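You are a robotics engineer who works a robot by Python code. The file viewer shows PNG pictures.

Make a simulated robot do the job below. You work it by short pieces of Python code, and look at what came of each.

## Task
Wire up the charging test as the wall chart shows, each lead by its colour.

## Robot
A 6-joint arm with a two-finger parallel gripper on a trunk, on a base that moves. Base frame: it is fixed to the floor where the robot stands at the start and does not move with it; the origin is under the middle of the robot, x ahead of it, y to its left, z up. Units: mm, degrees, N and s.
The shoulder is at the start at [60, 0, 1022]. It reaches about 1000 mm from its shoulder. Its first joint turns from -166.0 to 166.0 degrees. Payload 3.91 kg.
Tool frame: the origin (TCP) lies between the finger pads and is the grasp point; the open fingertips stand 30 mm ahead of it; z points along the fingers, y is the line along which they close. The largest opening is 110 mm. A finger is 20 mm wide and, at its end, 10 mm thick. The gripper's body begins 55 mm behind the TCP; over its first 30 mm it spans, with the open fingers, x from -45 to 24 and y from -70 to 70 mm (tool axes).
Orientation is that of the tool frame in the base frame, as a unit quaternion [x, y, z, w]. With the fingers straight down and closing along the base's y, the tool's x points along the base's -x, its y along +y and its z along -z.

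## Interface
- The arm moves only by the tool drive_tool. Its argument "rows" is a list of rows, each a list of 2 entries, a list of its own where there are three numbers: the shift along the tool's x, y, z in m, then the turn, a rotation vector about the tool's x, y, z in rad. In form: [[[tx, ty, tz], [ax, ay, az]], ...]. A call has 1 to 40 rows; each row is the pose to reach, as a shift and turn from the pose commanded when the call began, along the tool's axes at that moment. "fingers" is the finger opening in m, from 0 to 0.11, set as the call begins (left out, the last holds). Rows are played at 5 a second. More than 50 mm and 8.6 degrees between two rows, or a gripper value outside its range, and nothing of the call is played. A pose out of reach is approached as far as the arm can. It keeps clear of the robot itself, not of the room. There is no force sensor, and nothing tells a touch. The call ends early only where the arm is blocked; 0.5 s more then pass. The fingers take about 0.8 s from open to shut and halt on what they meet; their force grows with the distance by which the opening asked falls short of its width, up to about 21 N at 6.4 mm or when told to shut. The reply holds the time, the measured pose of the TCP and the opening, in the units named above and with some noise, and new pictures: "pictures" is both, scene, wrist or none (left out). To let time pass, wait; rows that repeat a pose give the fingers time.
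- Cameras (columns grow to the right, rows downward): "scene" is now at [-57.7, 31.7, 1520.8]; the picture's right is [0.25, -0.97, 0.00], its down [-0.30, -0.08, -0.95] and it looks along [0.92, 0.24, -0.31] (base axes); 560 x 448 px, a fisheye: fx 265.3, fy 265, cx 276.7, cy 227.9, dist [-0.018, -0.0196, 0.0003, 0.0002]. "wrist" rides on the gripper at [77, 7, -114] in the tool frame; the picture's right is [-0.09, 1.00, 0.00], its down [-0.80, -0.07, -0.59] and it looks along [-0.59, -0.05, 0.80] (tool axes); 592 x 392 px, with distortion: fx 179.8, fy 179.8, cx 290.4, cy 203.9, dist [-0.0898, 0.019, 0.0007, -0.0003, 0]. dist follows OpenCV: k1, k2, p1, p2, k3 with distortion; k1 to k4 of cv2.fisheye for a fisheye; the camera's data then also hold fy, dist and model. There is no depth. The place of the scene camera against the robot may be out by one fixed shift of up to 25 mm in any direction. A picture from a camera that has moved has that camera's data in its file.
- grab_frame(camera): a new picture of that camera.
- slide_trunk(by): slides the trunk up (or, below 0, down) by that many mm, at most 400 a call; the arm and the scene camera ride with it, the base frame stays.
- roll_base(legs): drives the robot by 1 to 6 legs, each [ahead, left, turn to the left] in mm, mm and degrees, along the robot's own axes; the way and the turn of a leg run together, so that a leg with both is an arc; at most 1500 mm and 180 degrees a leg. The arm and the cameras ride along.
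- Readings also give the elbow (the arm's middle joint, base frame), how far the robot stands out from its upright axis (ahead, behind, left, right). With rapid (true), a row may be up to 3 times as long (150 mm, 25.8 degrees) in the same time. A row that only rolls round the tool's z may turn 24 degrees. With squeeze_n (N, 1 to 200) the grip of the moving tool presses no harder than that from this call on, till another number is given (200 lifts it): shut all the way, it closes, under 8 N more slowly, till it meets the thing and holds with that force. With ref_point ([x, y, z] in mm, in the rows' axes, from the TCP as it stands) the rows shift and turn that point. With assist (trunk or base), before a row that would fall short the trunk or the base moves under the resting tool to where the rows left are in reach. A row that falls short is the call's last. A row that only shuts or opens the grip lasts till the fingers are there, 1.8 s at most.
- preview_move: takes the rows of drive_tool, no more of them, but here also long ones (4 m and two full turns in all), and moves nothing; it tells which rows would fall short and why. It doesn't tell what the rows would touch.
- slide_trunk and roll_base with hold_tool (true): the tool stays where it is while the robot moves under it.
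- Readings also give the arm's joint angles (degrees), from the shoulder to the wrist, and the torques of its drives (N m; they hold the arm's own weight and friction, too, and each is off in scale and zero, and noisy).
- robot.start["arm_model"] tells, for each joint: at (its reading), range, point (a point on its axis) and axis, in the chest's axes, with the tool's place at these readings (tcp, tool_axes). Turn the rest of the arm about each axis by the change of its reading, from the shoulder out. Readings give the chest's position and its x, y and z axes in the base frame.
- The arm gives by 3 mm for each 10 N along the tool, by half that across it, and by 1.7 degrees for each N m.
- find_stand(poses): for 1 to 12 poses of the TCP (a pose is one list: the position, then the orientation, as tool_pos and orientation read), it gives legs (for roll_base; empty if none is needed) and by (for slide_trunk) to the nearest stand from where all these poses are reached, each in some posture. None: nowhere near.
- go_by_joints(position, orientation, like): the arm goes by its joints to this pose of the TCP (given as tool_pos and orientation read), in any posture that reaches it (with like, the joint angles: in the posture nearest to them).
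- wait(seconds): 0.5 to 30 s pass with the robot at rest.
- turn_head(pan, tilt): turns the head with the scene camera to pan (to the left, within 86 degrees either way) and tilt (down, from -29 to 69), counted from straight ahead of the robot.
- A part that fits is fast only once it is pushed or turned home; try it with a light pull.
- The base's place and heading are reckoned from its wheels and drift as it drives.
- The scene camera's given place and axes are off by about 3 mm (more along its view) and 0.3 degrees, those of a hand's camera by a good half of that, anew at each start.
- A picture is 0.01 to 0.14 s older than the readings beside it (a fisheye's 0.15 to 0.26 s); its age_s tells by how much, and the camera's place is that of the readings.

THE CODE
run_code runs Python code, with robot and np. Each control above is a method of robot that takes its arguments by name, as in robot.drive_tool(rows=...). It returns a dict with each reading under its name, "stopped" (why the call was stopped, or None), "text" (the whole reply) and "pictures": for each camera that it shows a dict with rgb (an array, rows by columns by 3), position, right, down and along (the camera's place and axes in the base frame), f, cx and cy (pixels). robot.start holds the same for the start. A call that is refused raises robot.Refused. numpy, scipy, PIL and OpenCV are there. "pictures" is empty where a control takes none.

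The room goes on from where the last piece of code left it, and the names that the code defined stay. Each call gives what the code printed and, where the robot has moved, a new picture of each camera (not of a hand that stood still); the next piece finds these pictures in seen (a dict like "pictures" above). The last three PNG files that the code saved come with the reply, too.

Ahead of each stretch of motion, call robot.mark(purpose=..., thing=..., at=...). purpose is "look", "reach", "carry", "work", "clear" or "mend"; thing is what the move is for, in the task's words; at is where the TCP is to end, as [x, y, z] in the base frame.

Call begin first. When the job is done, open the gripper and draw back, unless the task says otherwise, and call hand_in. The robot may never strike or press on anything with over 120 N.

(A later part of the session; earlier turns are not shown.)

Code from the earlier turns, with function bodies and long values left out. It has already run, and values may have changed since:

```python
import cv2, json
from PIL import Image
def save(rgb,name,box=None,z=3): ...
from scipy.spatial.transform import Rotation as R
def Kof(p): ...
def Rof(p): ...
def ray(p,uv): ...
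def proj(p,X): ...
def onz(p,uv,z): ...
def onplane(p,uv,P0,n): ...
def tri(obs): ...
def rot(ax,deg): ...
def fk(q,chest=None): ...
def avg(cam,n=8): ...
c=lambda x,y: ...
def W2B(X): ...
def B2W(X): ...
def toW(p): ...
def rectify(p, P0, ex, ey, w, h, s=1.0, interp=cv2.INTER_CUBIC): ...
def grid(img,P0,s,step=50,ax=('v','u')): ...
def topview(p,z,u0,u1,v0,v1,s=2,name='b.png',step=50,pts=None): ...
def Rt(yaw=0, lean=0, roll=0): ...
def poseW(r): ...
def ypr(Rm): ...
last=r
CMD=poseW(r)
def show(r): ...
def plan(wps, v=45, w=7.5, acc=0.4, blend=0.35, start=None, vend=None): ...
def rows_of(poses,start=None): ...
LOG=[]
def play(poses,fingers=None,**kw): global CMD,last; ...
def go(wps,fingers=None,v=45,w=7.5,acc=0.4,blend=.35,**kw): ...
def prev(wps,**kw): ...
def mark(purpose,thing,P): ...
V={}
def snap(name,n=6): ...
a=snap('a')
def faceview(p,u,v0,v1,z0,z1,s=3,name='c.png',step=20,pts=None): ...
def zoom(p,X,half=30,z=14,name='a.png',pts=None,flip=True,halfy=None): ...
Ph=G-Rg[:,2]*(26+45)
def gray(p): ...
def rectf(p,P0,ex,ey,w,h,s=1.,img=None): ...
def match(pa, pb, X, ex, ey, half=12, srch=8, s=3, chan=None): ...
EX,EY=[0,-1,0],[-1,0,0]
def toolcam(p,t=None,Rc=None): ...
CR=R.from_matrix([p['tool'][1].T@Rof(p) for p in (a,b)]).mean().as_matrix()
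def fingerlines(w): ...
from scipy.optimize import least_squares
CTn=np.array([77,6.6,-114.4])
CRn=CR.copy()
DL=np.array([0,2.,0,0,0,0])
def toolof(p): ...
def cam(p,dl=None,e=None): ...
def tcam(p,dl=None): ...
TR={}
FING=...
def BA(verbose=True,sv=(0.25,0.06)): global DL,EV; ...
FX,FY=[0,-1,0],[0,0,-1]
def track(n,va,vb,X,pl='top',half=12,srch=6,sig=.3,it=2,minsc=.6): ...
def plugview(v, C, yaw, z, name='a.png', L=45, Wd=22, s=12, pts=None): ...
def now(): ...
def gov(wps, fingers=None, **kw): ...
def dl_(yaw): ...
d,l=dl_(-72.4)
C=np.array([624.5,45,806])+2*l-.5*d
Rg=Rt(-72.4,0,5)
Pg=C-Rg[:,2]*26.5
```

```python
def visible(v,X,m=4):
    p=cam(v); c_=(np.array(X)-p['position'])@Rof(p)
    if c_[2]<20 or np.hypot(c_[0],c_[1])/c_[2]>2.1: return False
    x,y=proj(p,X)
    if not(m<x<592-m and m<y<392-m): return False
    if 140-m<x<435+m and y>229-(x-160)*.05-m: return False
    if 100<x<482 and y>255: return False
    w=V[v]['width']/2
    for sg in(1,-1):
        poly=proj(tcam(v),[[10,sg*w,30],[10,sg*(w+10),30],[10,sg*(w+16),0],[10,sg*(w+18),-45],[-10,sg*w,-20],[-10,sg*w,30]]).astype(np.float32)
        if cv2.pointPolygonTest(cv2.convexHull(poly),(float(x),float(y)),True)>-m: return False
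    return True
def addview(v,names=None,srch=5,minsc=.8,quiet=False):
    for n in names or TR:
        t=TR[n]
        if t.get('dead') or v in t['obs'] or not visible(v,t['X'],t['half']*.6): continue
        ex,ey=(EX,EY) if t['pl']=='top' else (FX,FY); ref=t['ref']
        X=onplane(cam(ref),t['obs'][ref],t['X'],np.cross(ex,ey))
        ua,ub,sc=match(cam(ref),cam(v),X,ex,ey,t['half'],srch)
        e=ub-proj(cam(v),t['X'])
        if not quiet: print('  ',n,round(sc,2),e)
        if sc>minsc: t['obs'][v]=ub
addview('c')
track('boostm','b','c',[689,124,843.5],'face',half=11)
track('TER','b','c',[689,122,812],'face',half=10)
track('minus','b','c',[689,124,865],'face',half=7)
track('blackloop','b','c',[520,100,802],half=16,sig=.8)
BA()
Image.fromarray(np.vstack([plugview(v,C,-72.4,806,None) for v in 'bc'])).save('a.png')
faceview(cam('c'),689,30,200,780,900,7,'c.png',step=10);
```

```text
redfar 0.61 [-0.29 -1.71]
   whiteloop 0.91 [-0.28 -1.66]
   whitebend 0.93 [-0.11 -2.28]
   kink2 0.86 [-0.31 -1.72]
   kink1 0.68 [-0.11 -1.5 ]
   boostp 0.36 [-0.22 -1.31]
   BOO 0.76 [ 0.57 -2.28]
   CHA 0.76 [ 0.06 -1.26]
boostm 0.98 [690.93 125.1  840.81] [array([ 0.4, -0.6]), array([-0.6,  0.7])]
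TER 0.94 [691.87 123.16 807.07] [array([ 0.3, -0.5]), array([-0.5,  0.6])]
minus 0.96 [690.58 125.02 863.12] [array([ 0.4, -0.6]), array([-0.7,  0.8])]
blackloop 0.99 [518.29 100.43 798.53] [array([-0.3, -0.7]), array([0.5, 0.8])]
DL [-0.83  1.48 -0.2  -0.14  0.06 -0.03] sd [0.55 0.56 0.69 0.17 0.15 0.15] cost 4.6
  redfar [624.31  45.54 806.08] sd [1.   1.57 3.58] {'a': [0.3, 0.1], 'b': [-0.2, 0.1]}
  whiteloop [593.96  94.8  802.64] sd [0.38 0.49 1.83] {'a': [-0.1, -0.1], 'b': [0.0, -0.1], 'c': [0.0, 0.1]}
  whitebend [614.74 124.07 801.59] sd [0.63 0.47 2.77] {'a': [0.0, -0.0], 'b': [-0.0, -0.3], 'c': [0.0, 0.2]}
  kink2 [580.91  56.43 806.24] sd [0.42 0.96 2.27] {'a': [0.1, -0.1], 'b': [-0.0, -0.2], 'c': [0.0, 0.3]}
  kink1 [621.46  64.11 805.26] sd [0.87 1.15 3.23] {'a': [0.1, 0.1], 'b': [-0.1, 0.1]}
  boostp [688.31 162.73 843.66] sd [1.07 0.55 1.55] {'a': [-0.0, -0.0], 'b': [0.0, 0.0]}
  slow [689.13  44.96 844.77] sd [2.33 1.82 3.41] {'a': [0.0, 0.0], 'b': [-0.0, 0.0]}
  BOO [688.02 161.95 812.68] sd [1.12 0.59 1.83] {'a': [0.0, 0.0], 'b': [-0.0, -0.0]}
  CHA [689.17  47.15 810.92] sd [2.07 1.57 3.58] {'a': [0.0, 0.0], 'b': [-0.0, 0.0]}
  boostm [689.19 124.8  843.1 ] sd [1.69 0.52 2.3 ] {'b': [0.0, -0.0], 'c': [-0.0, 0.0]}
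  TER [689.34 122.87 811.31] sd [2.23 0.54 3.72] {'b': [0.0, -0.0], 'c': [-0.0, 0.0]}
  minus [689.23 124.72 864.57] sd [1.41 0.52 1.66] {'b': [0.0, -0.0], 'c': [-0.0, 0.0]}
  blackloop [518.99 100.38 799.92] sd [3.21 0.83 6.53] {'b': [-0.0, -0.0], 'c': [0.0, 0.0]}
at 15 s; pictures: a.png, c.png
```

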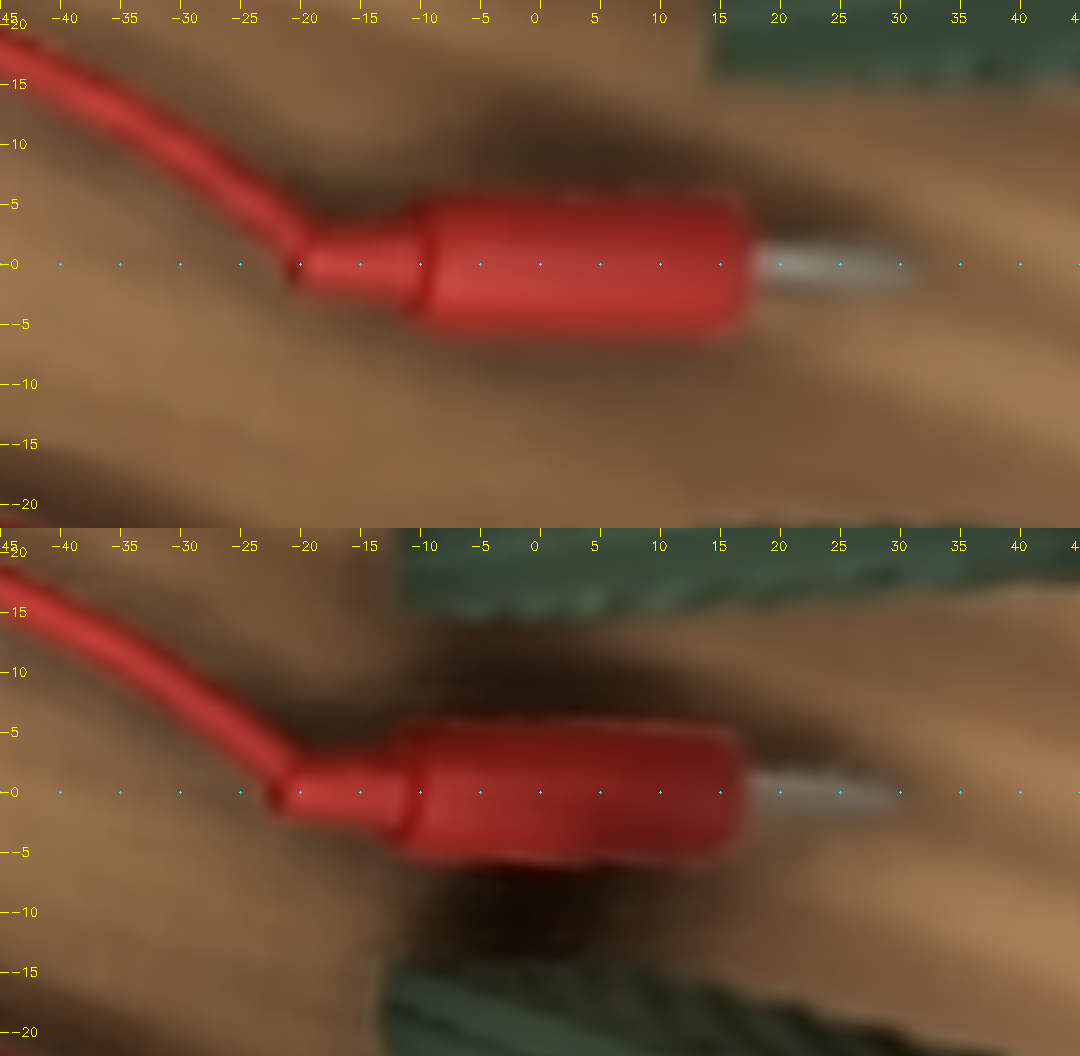

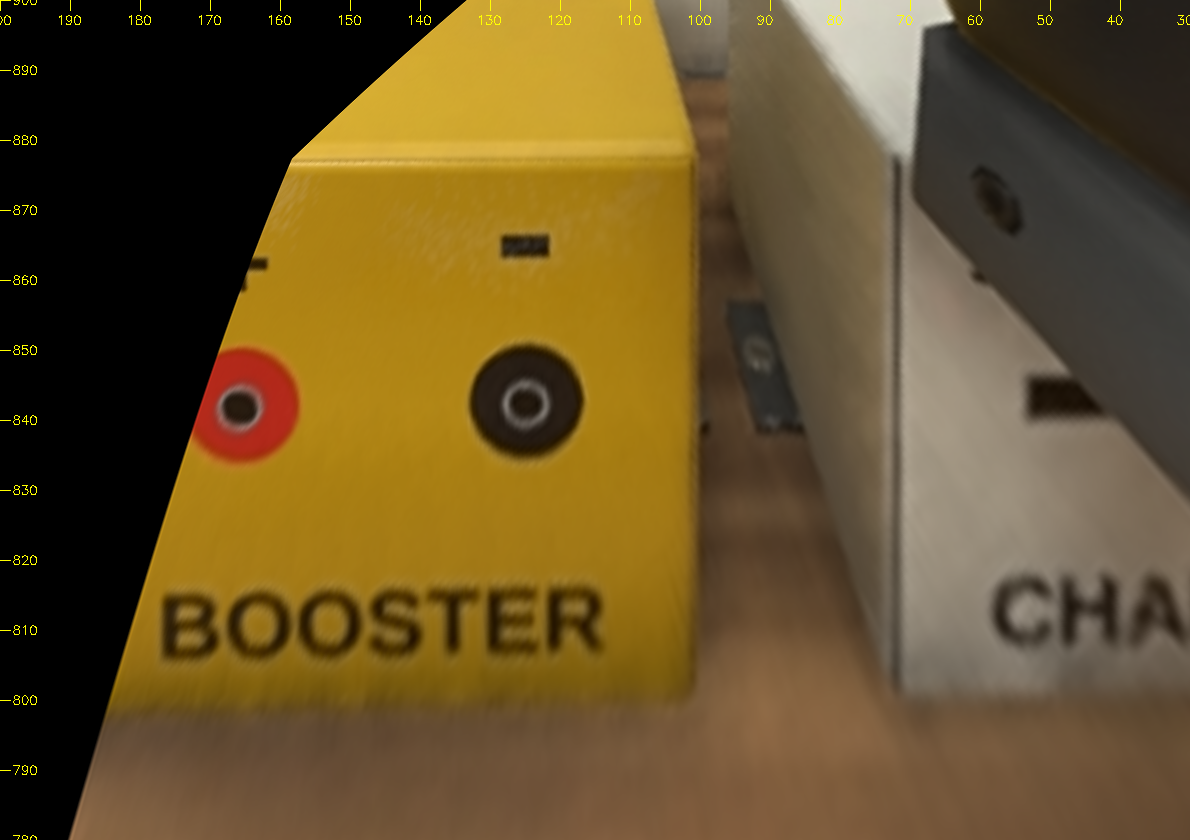

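```python
V['a']['cmd']=(np.array([600,180,930.]),Rt(0)); V['b']['cmd']=(Ph,Rt(-72.40444832489273,0,5)); V['c']['cmd']=CMD
def snap(name,n=6):
    p=toW(avg('wrist',n)); p['tool']=poseW(last); p['width']=last['width']; p['cmd']=CMD; p.pop('all'); V[name]=p; return p
BA(False,sv=(.8,.1))
for v in 'abc':
    P=toolof(V[v])[0]; print(v,'E',EV[v],'read-cam',V[v]['tool'][0]-P,'cmd-cam',V[v]['cmd'][0]-P)
mark('reach','red lead, first plug',Pg)
play([CMD],fingers=0)
snap('c2')
zoom(tcam('c2'),(290,185),40,14,'a.png',halfy=38,pts=[np.array([[20,0,26.5],[-31,0,26.5]])])
ca=cam('a')
for n,X in dict(sm=[690,323.5,837],gnd=[690,285.5,838],sp=[690,247.5,838.5],bp=[690,162,840]).items(): print(n,onz(ca,proj(a,X),843))
```

```text
DL [-0.57  1.61 -0.26 -0.1  -0.   -0.  ] sd [0.57 0.6  0.73 0.19 0.17 0.17] cost 2.1
a E [-0.02  0.23 -0.14  0.02  0.    0.02] read-cam [ 0.14  0.51 -0.46] cmd-cam [ 0.23  1.46 -0.16]
b E [-0.15  0.31 -0.05  0.02  0.01 -0.02] read-cam [-0.13  1.07 -0.28] cmd-cam [-1.1   1.04 -0.05]
c E [ 0.17 -0.59  0.19 -0.03 -0.01  0.  ] read-cam [ 0.56 -0.5  -0.02] cmd-cam [-1.16 -0.23 -0.12]
t 15.5 P [624.71  46.1  831.9 ] ylr [-72.15   0.14   4.87] w 10.7 stop None 
  q [-10.8, 53.0, 0.0, 80.3, 0.8, 41.7, 82.6] tq [0.11, -22.82, -0.69, -4.54, -0.71, -0.04, 0.13]
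  err [ 1.85 -0.22 -0.29] rows 1
sm [686.15 321.78 843.  ]
gnd [686.89 285.23 843.  ]
sp [687.23 248.2  843.  ]
bp [688.31 164.28 843.  ]
at 16 s; pictures: scene, wrist, a.png
```

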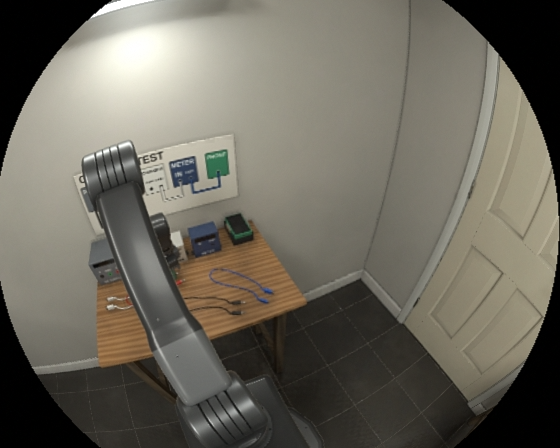

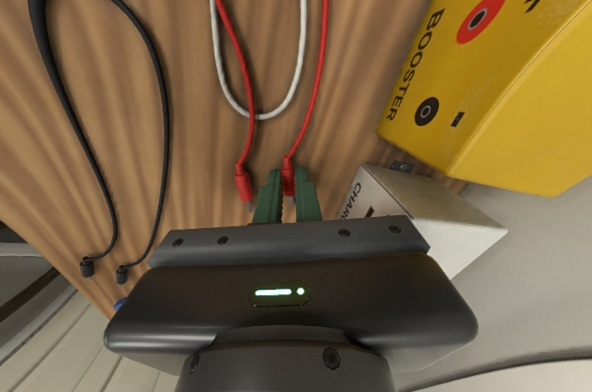

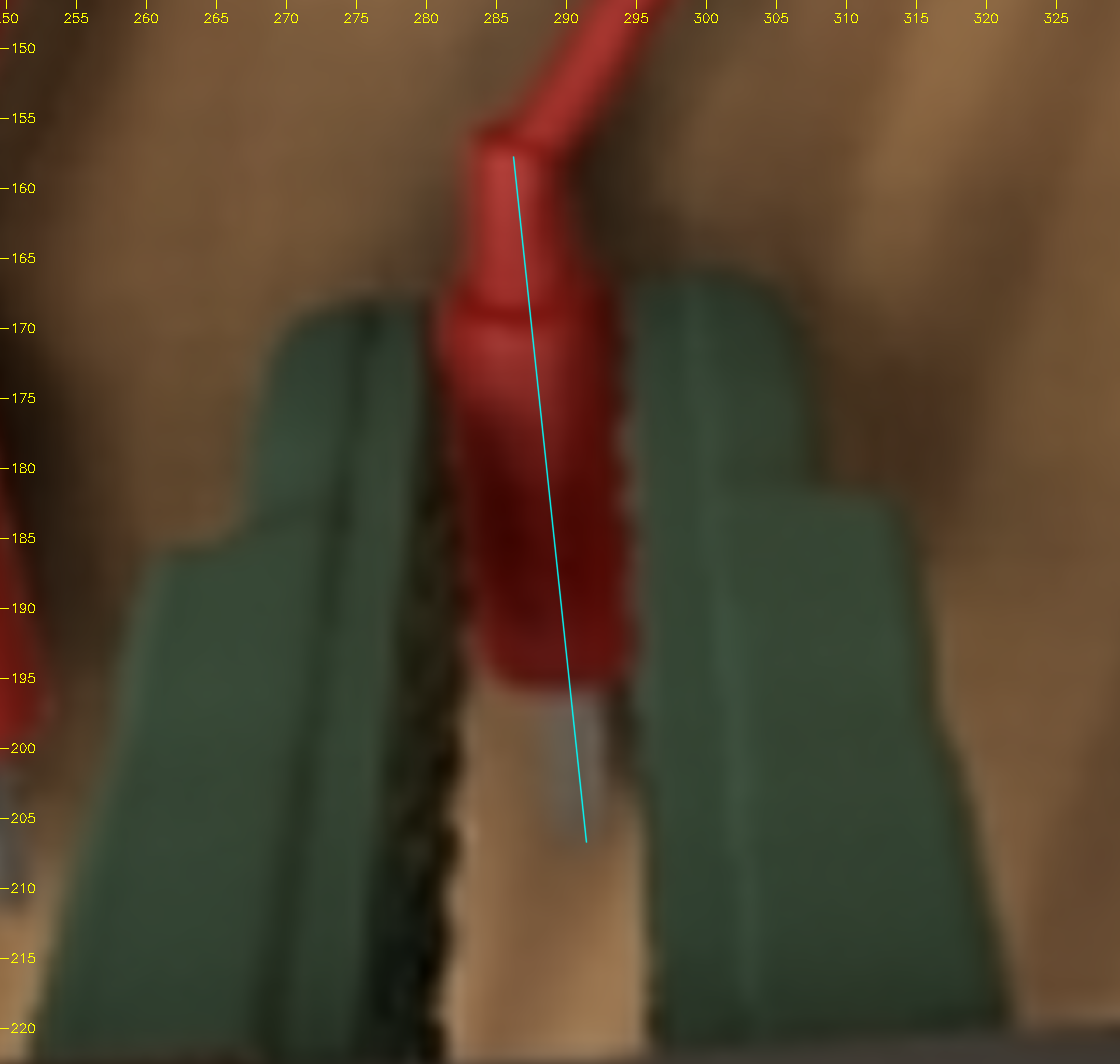

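```python
YI=0.9
dI,lI=dl_(YI); RI=Rt(YI)
def tcp_for(S,tip,back=0,up=0,Rm=None):
    Rm=RI if Rm is None else Rm
    return np.array(S,float)-back*dI+[0,0,up]-Rm@np.array(tip,float)
S_sp=np.array([687.2,248.2,843]); tip=np.array([-31,-.4,26.5])
Pp=tcp_for(S_sp,tip,24,20); print(Pp)
mark('carry','red lead to DC supply +',tcp_for(S_sp,tip,-15))
gov([(Pg+[-3,0,45],Rt(-68,0,4)),([600,150,895],Rt(-30)),(Pp+[-15,-20,3],Rt(-4)),(Pp,RI)],v=35)
snap('d')
zoom(cam('d'),(290,185),60,10,'a.png',halfy=42,pts=[S_sp,[686.9,285.2,843],[688.3,164.3,843]]);
```

```text
[632.2  247.74 889.5 ]
t 18.7 P [630.02 248.52 888.7 ] ylr [ 0.77 -0.18  0.27] w 10.7 stop None 
  q [-29.1, 54.7, 0.0, 63.9, 0.5, 61.5, 28.3] tq [0.56, -24.32, -0.83, -6.24, -0.73, -0.02, 0.08]
  err [-0.75  1.07 -1.09] rows 14
  cam-tool [630.36 247.14 890.12] [ 0.78 -0.26  0.4 ] miss [-1.85 -0.6   0.62]
at 19 s; pictures: scene, wrist, a.png
```

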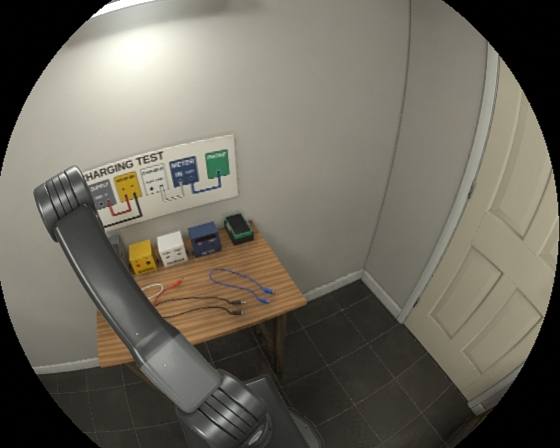

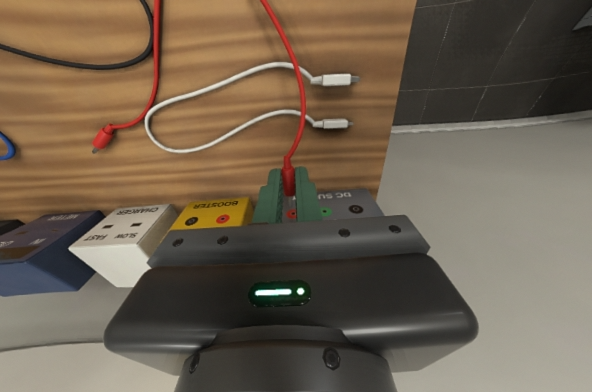

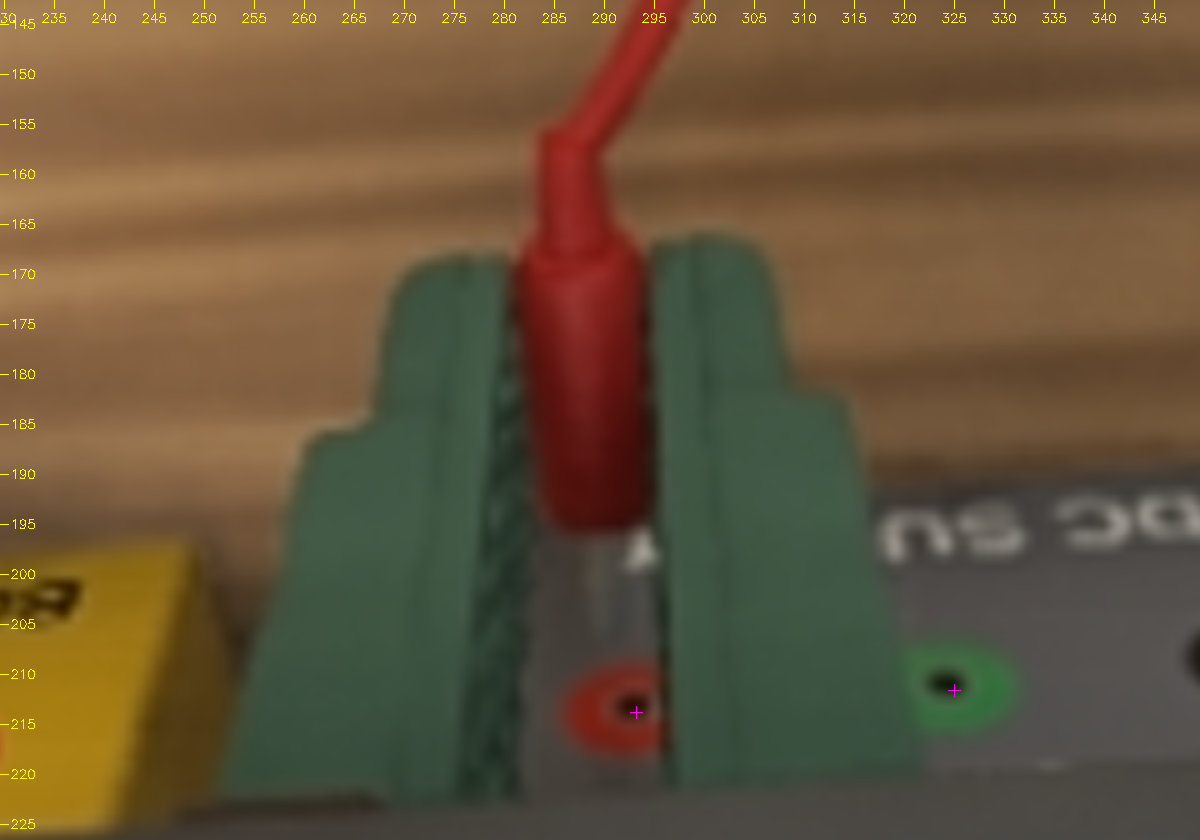

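```python
EV={}
def camE(v): return cam(v,DL,EV.get(v))
def hole(v,X,kind='red',r=3.6,it=4):
    # centre of a banana socket's hole in view v (pixel)
    p=cam(v); X=np.array(X,float); s_=5;H=8
    for _ in range(it):
        A=rectf(p,X-H*np.array(FX)-H*np.array(FY),FX,FY,2*H+.21,2*H+.21,s_)
        gx,gy=np.meshgrid(np.arange(A.shape[1])/s_-H,np.arange(A.shape[0])/s_-H); rr=np.hypot(gx,gy)
        g=A.max(2)
        if kind=='black':
            w=np.clip(g-np.percentile(g[rr<5.5],30),0,None)*(rr<5.5)
        else:
            lo=g[rr<r].min(); hi=np.percentile(g[(rr>r)&(rr<6)],60); w=np.clip(lo+.65*(hi-lo)-g,0,None)*(rr<r)
        X=X+np.array(FX)*(w*gx).sum()/w.sum()+np.array(FY)*(w*gy).sum()/w.sum()
    return proj(p,X)
def addhole(n,X,vs,kind='red',sig=.25):
    t=TR.setdefault(n,dict(X=np.array(X,float),obs={},pl='face',half=8,sig=sig,ref=vs[0],hole=kind))
    for v in vs: t['obs'][v]=hole(v,X,kind); print(' ',n,v,t['obs'][v],t['obs'][v]-proj(cam(v),X))
for n in ('redfar','kink1','kink2','whiteloop','whitebend','blackloop'): TR[n]['dead']=True
del TR['boostp']
addhole('S+',S_sp,['a','d']); addhole('SG',[686.9,285.2,843],['a','d']); addhole('B+',[688.3,164.3,843],['a','b','c','d'])
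addhole('S-',[686.15,321.8,843],['a','d'],'black',.4)
addview('d',['boostm','TER','BOO','slow','CHA'],minsc=.7)
track('DC','a','d',[686.5,310,812],'face',half=9)
track('fast','a','d',[690,3,843],'face',half=9)
track('tSLOW','b','d',[689.5,47,863],'face',half=9)
BA(sv=(.8,.1))
for v in 'abcd':
    P=toolof(V[v])[0]; print(v,'E',EV[v],'read-cam',V[v]['tool'][0]-P,'cmd-cam',V[v]['cmd'][0]-P)
faceview(camE('d'),688,-30,370,780,900,4,'c.png',step=10)
topview(camE('d'),806,470,760,-60,380,3.4,'b.png',step=20);
```

```text
S+ a [342.97 208.62] [ 0.27 -0.09]
  S+ d [294.18 212.96] [ 1.05 -0.82]
  SG a [368.29 206.39] [ 0.09 -0.2 ]
  SG d [324.17 210.87] [-0.76 -0.7 ]
  B+ a [284.53 213.61] [-0.14 -0.03]
  B+ b [425.13  26.85] [ 0.07 -0.16]
  B+ c [475.88  19.57] [ 1.57 -3.55]
  B+ d [222.29 218.33] [-1.1  -0.38]
  S- a [393.01 204.03] [-0.1  -0.22]
  S- d [355.37 208.54] [-0.97 -0.5 ]
   TER 0.87 [-0.89 -0.19]
   BOO 0.89 [-0.91 -0.34]
   CHA 0.94 [-0.59 -0.29]
DC 0.95 [684.06 308.66 814.04] [array([-0. , -0.3]), array([-0. ,  0.3])]
fast 0.99 [689.18   3.55 843.27] [array([ 0. , -0.1]), array([-0. ,  0.2])]
tSLOW 0.89 [689.03  46.8  862.44] [array([-0.4, -0.1]), array([0.1, 0.3])]
DL [-0.54  1.47 -0.19 -0.13 -0.03 -0.04] sd [0.54 0.59 0.72 0.18 0.16 0.16] cost 2.8
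  redfar [624.02  45.71 806.65] sd [1.12 1.75 3.64] {'a': [0.3, 0.1], 'b': [-0.2, 0.1]}
  whiteloop [593.82  94.74 803.02] sd [0.59 0.76 2.06] {'a': [-0.1, -0.1], 'b': [0.1, -0.0], 'c': [-0.0, -0.0]}
  whitebend [614.57 123.96 801.94] sd [0.78 0.67 2.91] {'a': [0.0, -0.0], 'b': [0.0, -0.2], 'c': [-0.0, 0.2]}
  kink2 [580.79  56.47 806.73] sd [0.63 1.22 2.51] {'a': [0.1, -0.1], 'b': [0.0, -0.1], 'c': [-0.0, 0.2]}
  kink1 [621.18  64.23 805.83] sd [1.   1.35 3.31] {'a': [0.1, 0.1], 'b': [-0.1, 0.1]}
  slow [688.45  45.32 845.55] sd [2.31 1.92 3.29] {'a': [0.0, 0.0], 'b': [-0.0, 0.0]}
  BOO [687.44 161.72 813.29] sd [1.1  0.64 1.67] {'a': [-0.0, 0.0], 'b': [-0.0, -0.0], 'd': [0.0, 0.0]}
  CHA [688.92  47.16 811.13] sd [1.44 1.33 2.29] {'a': [0.1, -0.0], 'b': [-0.0, 0.0], 'd': [-0.0, 0.0]}
  boostm [687.93 124.67 844.66] sd [1.67 0.68 2.21] {'b': [0.0, -0.0], 'c': [-0.0, 0.0]}
  TER [687.84 122.69 813.69] sd [1.15 0.69 1.78] {'b': [0.0, -0.0], 'c': [0.0, 0.0], 'd': [-0.0, -0.1]}
  minus [688.03 124.64 865.79] sd [1.46 0.68 1.68] {'b': [-0.0, 0.0], 'c': [0.0, -0.0]}
  blackloop [519.21 100.36 800.79] sd [3.33 1.03 6.84] {'b': [0.0, 0.1], 'c': [-0.0, -0.1]}
  S+ [689.88 249.78 838.98] sd [2.11 0.81 2.66] {'a': [-0.0, -0.1], 'd': [0.0, 0.1]}
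  SG [684.79 284.34 844.77] sd [2.53 1.26 3.18] {'a': [0.0, 0.0], 'd': [-0.0, -0.0]}
  B+ [687.03 164.23 844.26] sd [1.04 0.61 1.41] {'a': [-0.1, 0.1], 'b': [-0.0, -0.0], 'c': [-0.0, -0.0], 'd': [0.0, 0.0]}
  S- [683.82 320.03 845.22] sd [3.79 2.56 4.73] {'a': [0.0, 0.1], 'd': [-0.0, -0.1]}
  DC [685.17 309.52 812.49] sd [3.13 1.94 4.56] {'a': [-0.0, -0.1], 'd': [0.0, 0.1]}
  fast [690.02   3.04 842.41] sd [1.91 2.42 2.5 ] {'a': [0.0, 0.0], 'd': [-0.0, -0.0]}
  tSLOW [689.29  47.01 862.1 ] sd [1.5  1.4  1.93] {'b': [0.0, 0.0], 'd': [-0.0, -0.0]}
a E [-0.04 -0.06 -0.27  0.    0.01  0.01] read-cam [ 0.14  0.51 -0.46] cmd-cam [ 0.23  1.46 -0.16]
b E [-0.28  0.33 -0.08  0.02  0.01 -0.01] read-cam [-0.13  1.07 -0.28] cmd-cam [-1.1   1.04 -0.05]
c E [ 0.04 -0.61  0.28 -0.04 -0.    0.01] read-cam [ 0.56 -0.5  -0.02] cmd-cam [-1.16 -0.23 -0.12]
d E [ 0.27  0.3   0.08  0.02 -0.02 -0.  ] read-cam [-0.33  1.39 -1.42] cmd-cam [ 0.41  0.31 -0.33]
at 19 s; pictures: c.png, b.png
```

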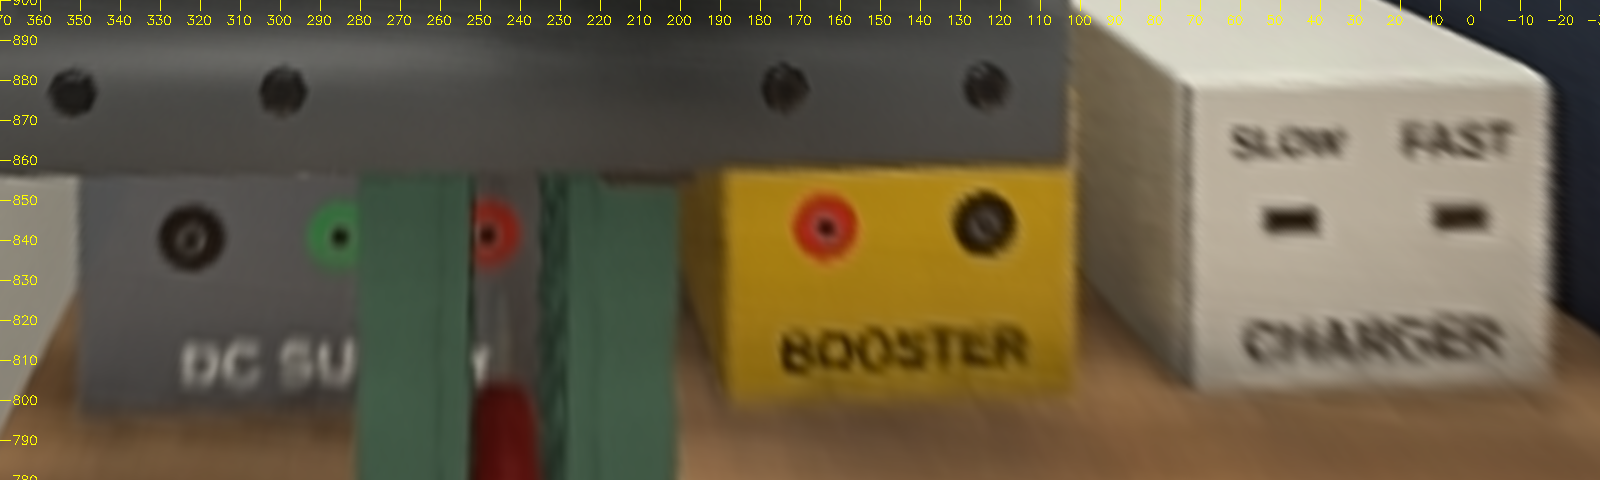

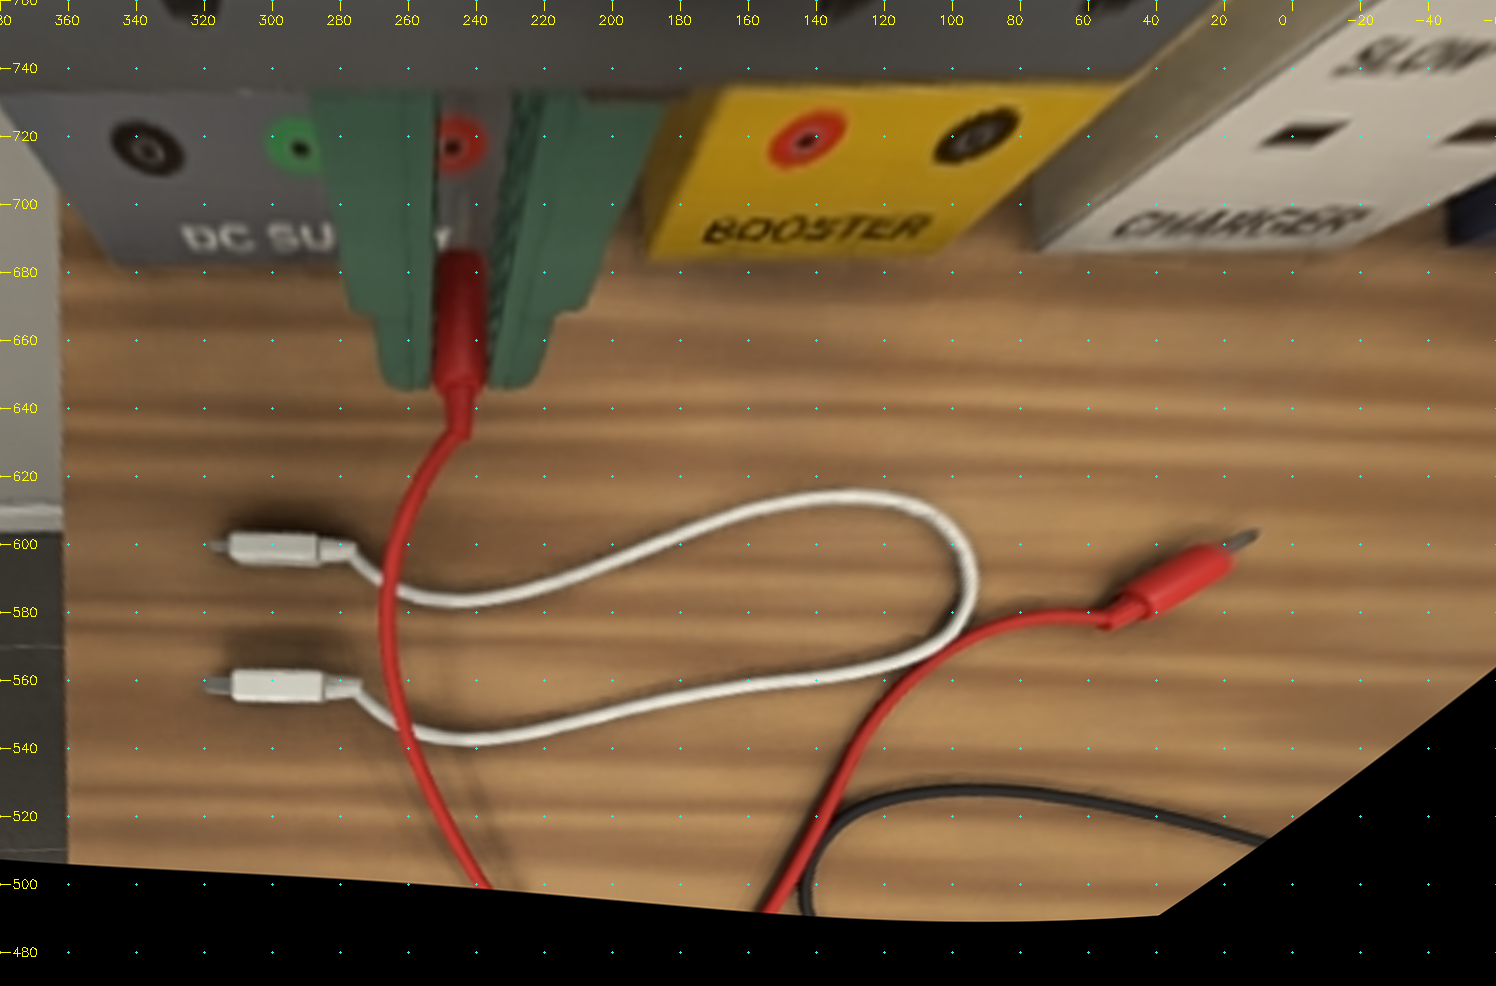

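```python
TR['S+']['obs']['d']=np.array([292.75,213.1])
BA(['S','B+','boostm'],sv=(.8,.1))
print('pin tip in tool',onz(tcam('c2'),(290.7,206.7),26.3),'body front',onz(tcam('d'),(289.3,195.8),26.3-5.4))
S=onz(cam('d'),TR['S+']['obs']['d'],843.3); print(S)
tip=np.array([-31,-.5,26.3])
Pn=tcp_for(S,tip,3)
gov([(Pn-9*dI+[0,0,2],RI),(Pn,RI)],v=14,acc=.5)
snap('e')
zoom(cam('e'),(290,195),45,14,'a.png',halfy=32,pts=[S,TR['SG']['X']]);
```

```text
DL [-0.54  1.47 -0.19 -0.13 -0.03 -0.04] sd [0.54 0.59 0.72 0.18 0.16 0.16] cost 2.8
  boostm [687.92 124.67 844.67] sd [1.67 0.68 2.21] 0.0
  S+ [685.86 248.24 843.99] sd [2.03 0.8  2.56] 0.1
  SG [684.78 284.34 844.78] sd [2.53 1.26 3.18] 0.0
  B+ [687.03 164.23 844.26] sd [1.04 0.61 1.41] 0.1
  S- [683.8  320.02 845.24] sd [3.79 2.56 4.73] 0.1
pin tip in tool [-30.85  -0.66  26.3 ] body front [-14.23  -0.53  20.9 ]
[685.94 247.87 843.3 ]
t 20.0 P [653.36 247.71 869.2 ] ylr [ 1.13 -0.    0.  ] w 10.7 stop None 
  q [-28.2, 58.5, 0.0, 60.0, 0.0, 61.3, 27.2] tq [0.26, -25.39, -0.85, -6.45, -0.75, 0.06, 0.07]
  err [ 1.   -0.44 -0.07] rows 5
  cam-tool [651.18 246.91 869.49] [1.16 0.15 0.07] miss [-0.76 -0.92 -0.11]
at 20 s; pictures: scene, wrist, a.png
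```

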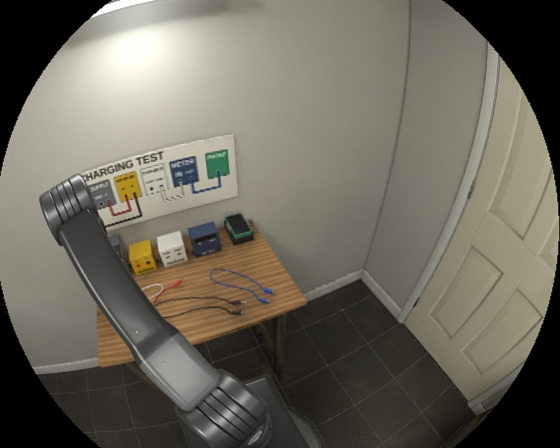

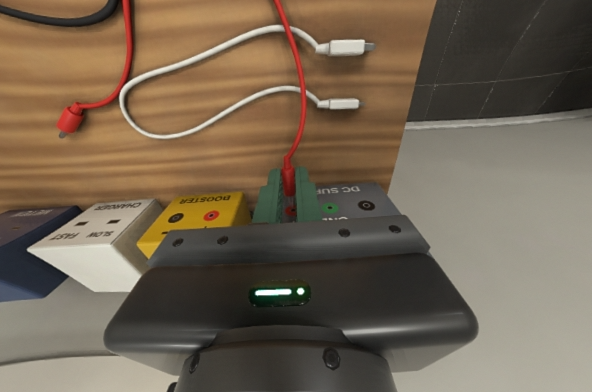

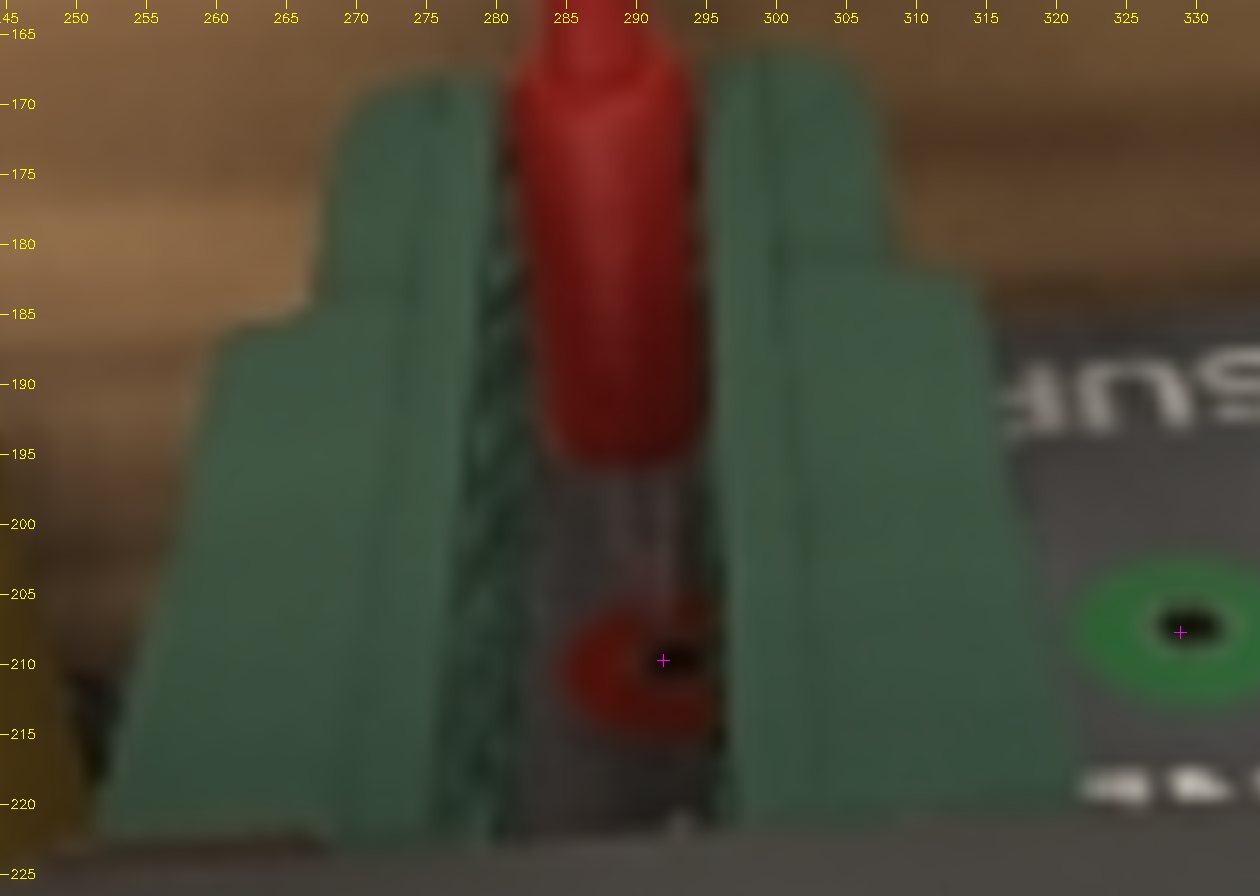

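```python
TR['S+']['obs']['e']=np.array([292.6,209.7])
addhole('SG',TR['SG']['X'],['e']); addhole('B+',TR['B+']['X'],['e']); addhole('S-',TR['S-']['X'],['e'],'black',.4)
addview('e',['boostm','TER','BOO','slow','CHA','DC','fast','tSLOW'],minsc=.7)
track('wA','d','e',[558,299,812],half=16,sig=.4); track('wC','d','e',[599,298,812],half=16,sig=.4)
addview('a',['wA','wC'])
track('wloop2','d','e',[590,98,802],half=14); track('wb2','d','e',[613,130,802],half=14,sig=.5)
BA(['S','B','boostm','w','fast','slow'],sv=(.8,.1))
for v in 'abcde':
    P=toolof(V[v])[0]; print(v,'E',EV[v],'read-cam',V[v]['tool'][0]-P,'cmd-cam',V[v]['cmd'][0]-P)
def intool(v,X):
    P,Rm=toolof(V[v]); e=EV.get(v,np.zeros(6)); ce=cam(v,DL,e); c_=(np.array(X)-ce['position'])@Rof(ce); t=tcam(v); return t['position']+Rof(t)@c_
print('S+ in tool',intool('e',TR['S+']['X']),'SG',intool('e',TR['SG']['X']),'B+',intool('e',TR['B+']['X']))
print('kink in tool at grasp',intool('c',TR['kink1']['X']),intool('c',TR['redfar']['X']))
```

```text
SG e [329.46 207.22] [ 0.66 -0.49]
  B+ e [210.84 214.97] [-0.28 -0.44]
  S- e [365.88 204.59] [ 0.89 -0.62]
   boostm 0.97 [-0.46 -0.42]
   TER 0.89 [-0.24 -0.57]
   BOO 0.92 [-0.37 -0.51]
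   slow 0.99 [-0.55 -0.34]
   CHA 0.93 [-0.51 -0.27]
   DC 0.93 [ 0.55 -0.61]
   fast 0.99 [-1.27 -0.19]
   tSLOW 0.9 [-1.21 -0.18]
wA 0.99 [558.02 297.46 821.46] [array([0.4, 0.1]), array([-0.5, -0.1])]
wC 0.98 [598.15 297.49 816.74] [array([0.3, 0.1]), array([-0.4, -0.1])]
   wA 0.95 [-1.11 -0.78]
   wC 0.96 [-1.12  0.05]
wloop2 0.99 [588.85 102.04 806.77] [array([ 0.1, -0.2]), array([-0.1,  0.2])]
wb2 0.99 [611.46 132.92 806.2 ] [array([ 0.1, -0.1]), array([-0.1,  0.2])]
DL [-0.52  1.4  -0.19 -0.14 -0.03 -0.07] sd [0.53 0.54 0.72 0.17 0.15 0.15] cost 4.5
  whiteloop [593.71  94.83 803.28] sd [0.57 0.75 1.96] 0.1
  whitebend [614.41 124.02 802.19] sd [0.75 0.66 2.83] 0.2
  slow [688.32  45.48 845.64] sd [1.19 1.23 1.68] 0.0
  BOO [687.07 161.74 813.64] sd [0.98 0.59 1.5 ] 0.1
  boostm [687.6  124.77 844.92] sd [1.   0.65 1.38] 0.0
  S+ [685.97 248.36 843.78] sd [1.54 0.63 1.97] 0.1
  SG [685.17 284.73 844.13] sd [1.83 0.92 2.31] 0.1
  B+ [686.74 164.28 844.46] sd [0.94 0.56 1.29] 0.1
  S- [684.3  320.75 844.35] sd [2.91 1.95 3.66] 0.2
  fast [689.26   4.01 843.41] sd [1.39 1.9  1.87] 0.1
  wA [558.02 299.62 813.45] sd [0.69 1.04 2.45] 0.1
  wC [599.98 299.48 809.17] sd [0.94 1.15 3.01] 0.2
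  wloop2 [589.77  98.99 802.82] sd [0.76 2.93 3.85] 0.0
  wb2 [612.61 131.14 803.21] sd [1.8  4.43 6.95] 0.0
a E [-0.14 -0.08 -0.27  0.    0.02  0.03] read-cam [ 0.14  0.51 -0.46] cmd-cam [ 0.23  1.46 -0.16]
b E [-0.34  0.41 -0.09  0.02  0.02 -0.  ] read-cam [-0.13  1.07 -0.28] cmd-cam [-1.1   1.04 -0.05]
c E [-0.03 -0.54  0.33 -0.04 -0.    0.01] read-cam [ 0.56 -0.5  -0.02] cmd-cam [-1.16 -0.23 -0.12]
d E [-0.09  0.49  0.41  0.01 -0.01 -0.01] read-cam [-0.33  1.39 -1.42] cmd-cam [ 0.41  0.31 -0.33]
e E [ 0.68 -0.27 -0.37  0.01 -0.01 -0.  ] read-cam [ 2.18  0.79 -0.29] cmd-cam [ 1.17  1.24 -0.22]
S+ in tool [-34.04   0.96  25.45] SG [-33.98  37.33  25.16] B+ [-33.13 -83.12  24.65]
kink in tool at grasp [18.5   0.47 26.7 ] [ 0.02 -2.36 25.64]
at 20 s; pictures: none, as the robot has not moved
```

```python
def rel(steps,fingers=None,**kw):
    # steps: offsets (forward, left, up) from the commanded pose, along the insertion axes
    P0,R0=CMD
    r=play([(P0+f*dI+l_*lI+np.array([0,0,u]),R0) for f,l_,u in steps],fingers,**kw); print('  cam-tool',now()[0]-CMD[0],ypr(now()[1])); return r
mark('work','red plug into DC supply +',tcp_for(S,tip,-16))
rel([(1.5,1.5,.7),(4,1.5,.7),(7,1.5,.7)])
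snap('f')
zoom(cam('f'),(290,190),45,14,'a.png',halfy=36);
```

```text
t 20.8 P [657.32 248.13 869.9 ] ylr [ 1.24 -0.22  0.05] w 10.7 stop None 
  q [-28.2, 59.1, 0.0, 58.4, 0.1, 62.6, 27.1] tq [2.3, -24.66, -0.92, -8.37, -1.46, -1.55, 0.07]
  err [-2.01 -1.62 -0.07] rows 3
  cam-tool [-1.54 -1.14 -0.05] [ 1.09 -0.21 -0.06]
at 21 s; pictures: scene, wrist, a.png
```

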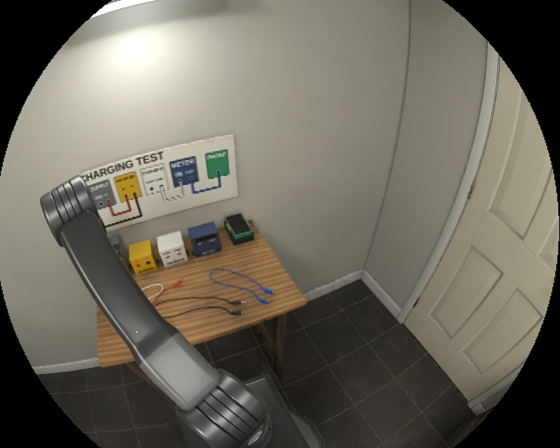

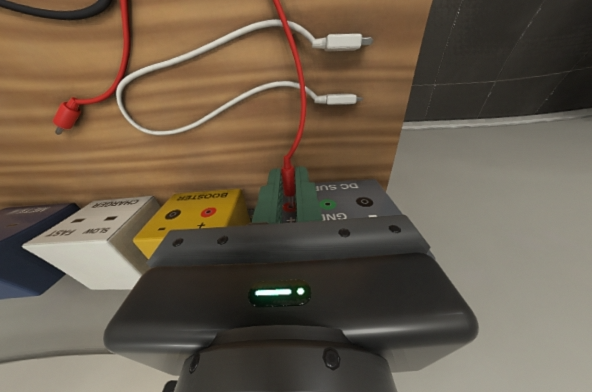

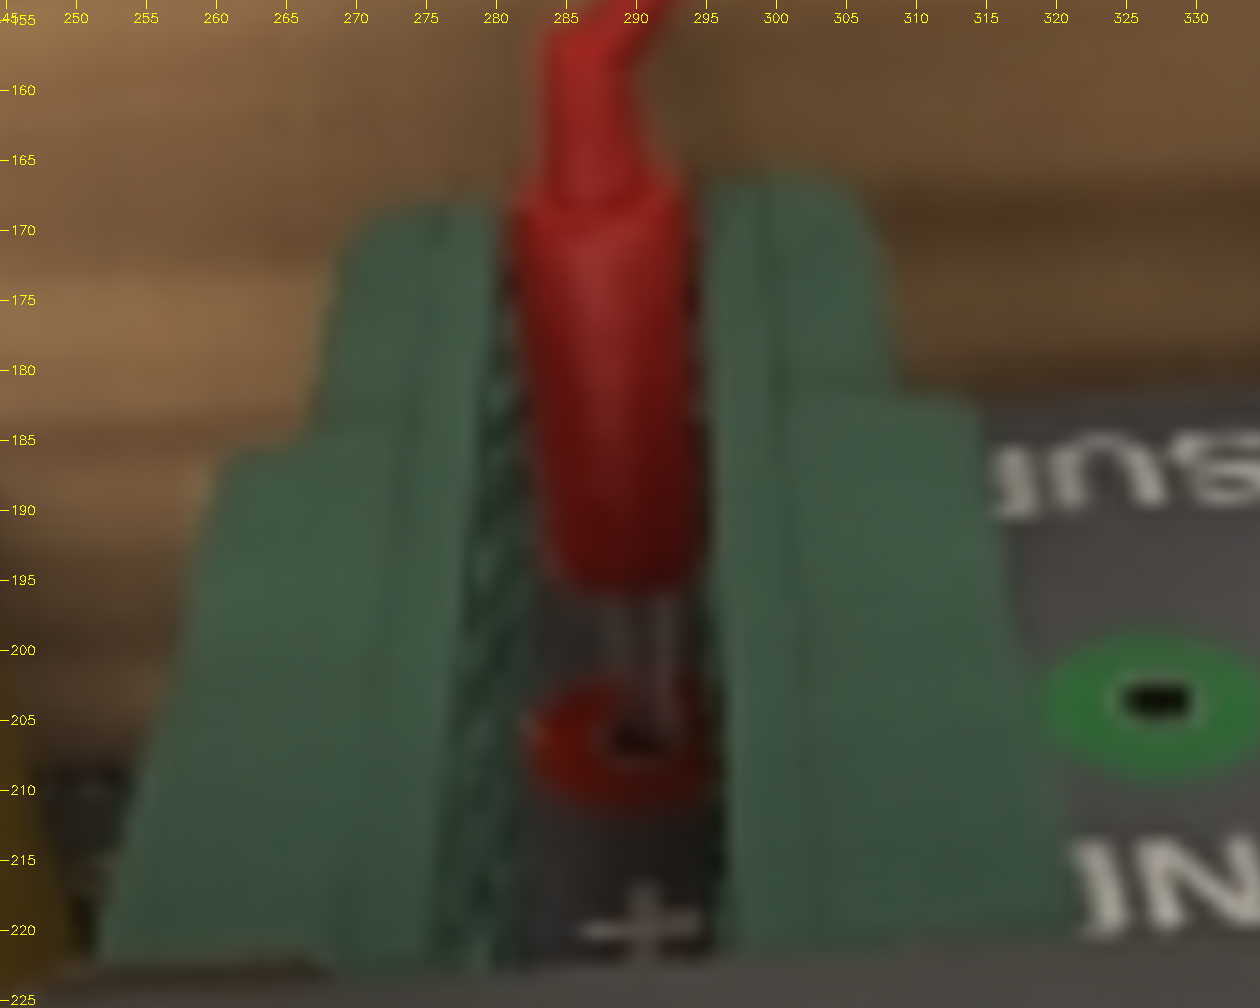

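```python
def boost(p,g=.5,gain=1.6):
    q=dict(p); q['rgb']=np.clip(255*gain*(np.asarray(p['rgb'])/255.)**g-60,0,255); return q
ims=[zoom(boost(cam(v)),(290,203),14,22,None,halfy=16) for v in ('c2','e','f')]
Image.fromarray(np.hstack(ims)).save('a.png')
def autoview(v,names=None,minsc=.8):
    for n,t in TR.items():
        if t.get('dead') or (names and n not in names): continue
        if 'hole' in t:
            if v not in t['obs'] and visible(v,t['X'],3.5): t['obs'][v]=hole(v,t['X'],t['hole'])
        else: addview(v,[n],minsc=minsc,quiet=True)
autoview('f'); BA(False,sv=(.8,.1))
for v in 'ef': print(v,'true-cmd',toolof(V[v])[0]+EV[v][:3]-V[v]['cmd'][0],'S+',intool(v,TR['S+']['X']),proj(camE(v),TR['S+']['X']),[n for n in TR if v in TR[n]['obs']])
def force(r,r0):
    # rough outer force on the tool (W axes) from the change of the torques
    q=np.array(r['joint angles'],float); P,Rm,pts=fk(q); J=[]
    for i in (0,1,3,4,5,6):
        q2=q.copy(); q2[i]+=.1; P2,R2,_=fk(q2); J.append((P2+R2@[-20,0,26]-P-Rm@[-20,0,26])/np.radians(.1)/1000)
    dt=(np.array(r['joint torques'])-r0['joint torques'])[[0,1,3,4,5,6]]; w=1/np.array([.3,.7,.4,.1,.1,.1])
    return -np.linalg.lstsq(np.array(J)*w[:,None],dt*w,rcond=None)[0]
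print(force(LOG[-1],LOG[-2]))
```

```text
DL [-0.48  1.5  -0.17 -0.13 -0.05 -0.02] sd [0.52 0.53 0.72 0.16 0.15 0.15] cost 8.6
e true-cmd [-0.1  -1.45 -0.24] S+ [-34.79   1.05  26.25] [292.75 209.72] ['slow', 'BOO', 'CHA', 'boostm', 'TER', 'S+', 'SG', 'B+', 'S-', 'DC', 'fast', 'tSLOW', 'wA', 'wC', 'wloop2', 'wb2']
f true-cmd [-2.85 -1.04  0.16] S+ [-30.74  -0.97  27.09] [290.39 206.14] ['slow', 'BOO', 'CHA', 'boostm', 'TER', 'S+', 'SG', 'B+', 'S-', 'DC', 'fast', 'tSLOW', 'wA', 'wC', 'wloop2', 'wb2']
[-8.07 -0.08  3.58]
at 21 s; pictures: a.png
```

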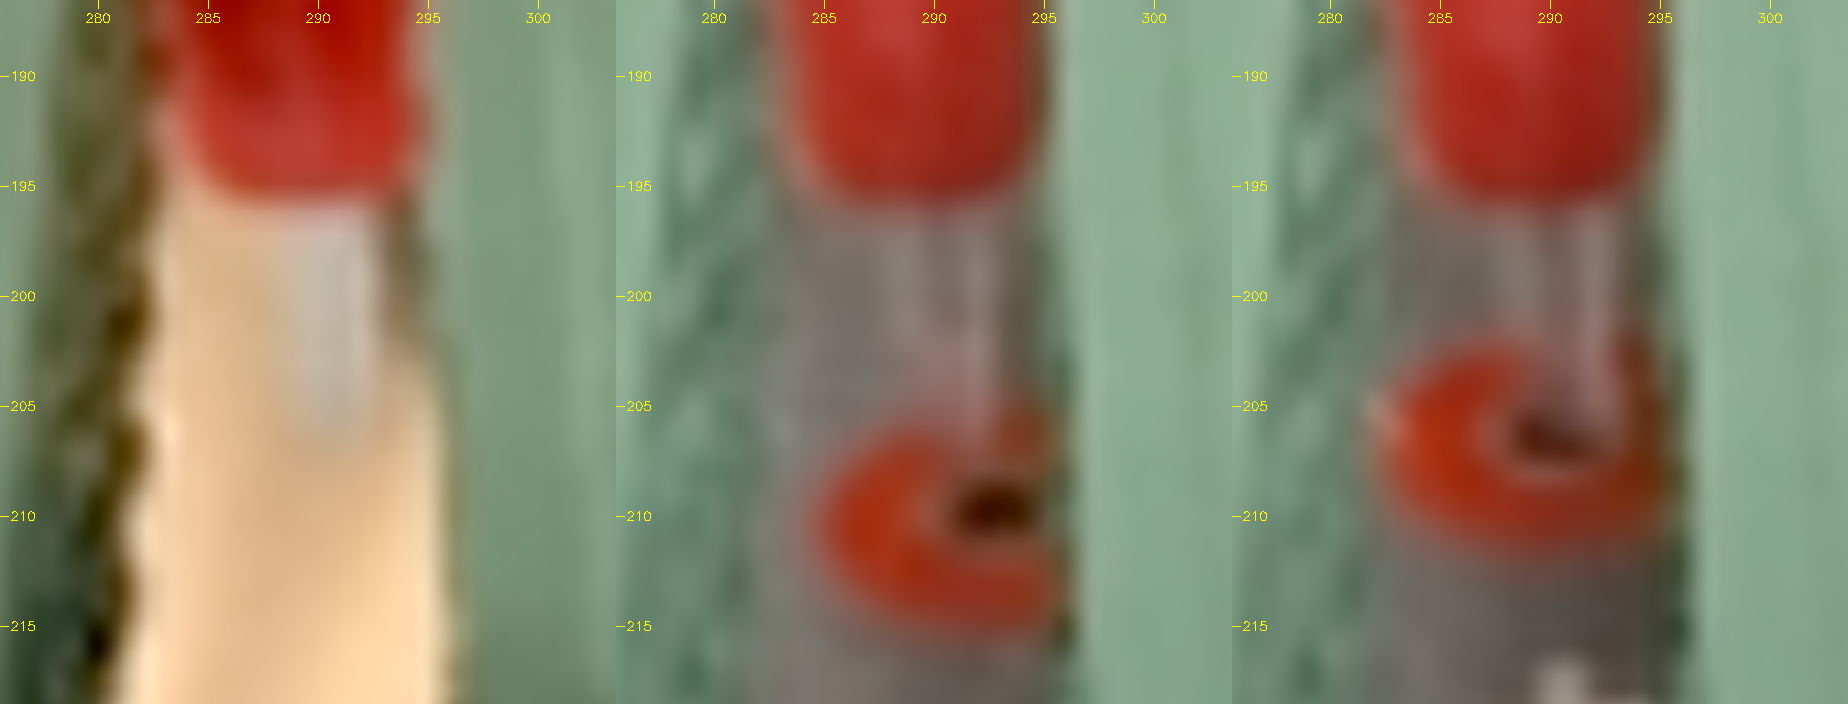

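```python
R_free=LOG[-2]
rel([(-2,-.6,.6),(-1,-.7,.7),(1,-.7,.7)])
print(force(last,R_free))
snap('g')
def compare(vs,c_=(290,200),half=14,hy=20,z=20,name='a.png'):
    Image.fromarray(np.hstack([zoom(boost(cam(v)),c_,half,z,None,halfy=hy) for v in vs])).save(name)
compare(['f','g'])
```

```text
t 21.8 P [661.01 249.76 869.1 ] ylr [ 1.02  0.07 -0.25] w 10.7 stop None 
  q [-28.1, 59.3, 0.0, 57.8, -0.1, 62.8, 27.1] tq [-0.3, -24.71, -0.75, -6.76, -0.85, -0.76, 0.07]
  err [ 0.67  0.68 -1.57] rows 3
  cam-tool [ 0.39  0.04 -0.56] [ 1.02  0.07 -0.15]
[-3.18 -1.64  2.26]
at 22 s; pictures: scene, wrist, a.png
```

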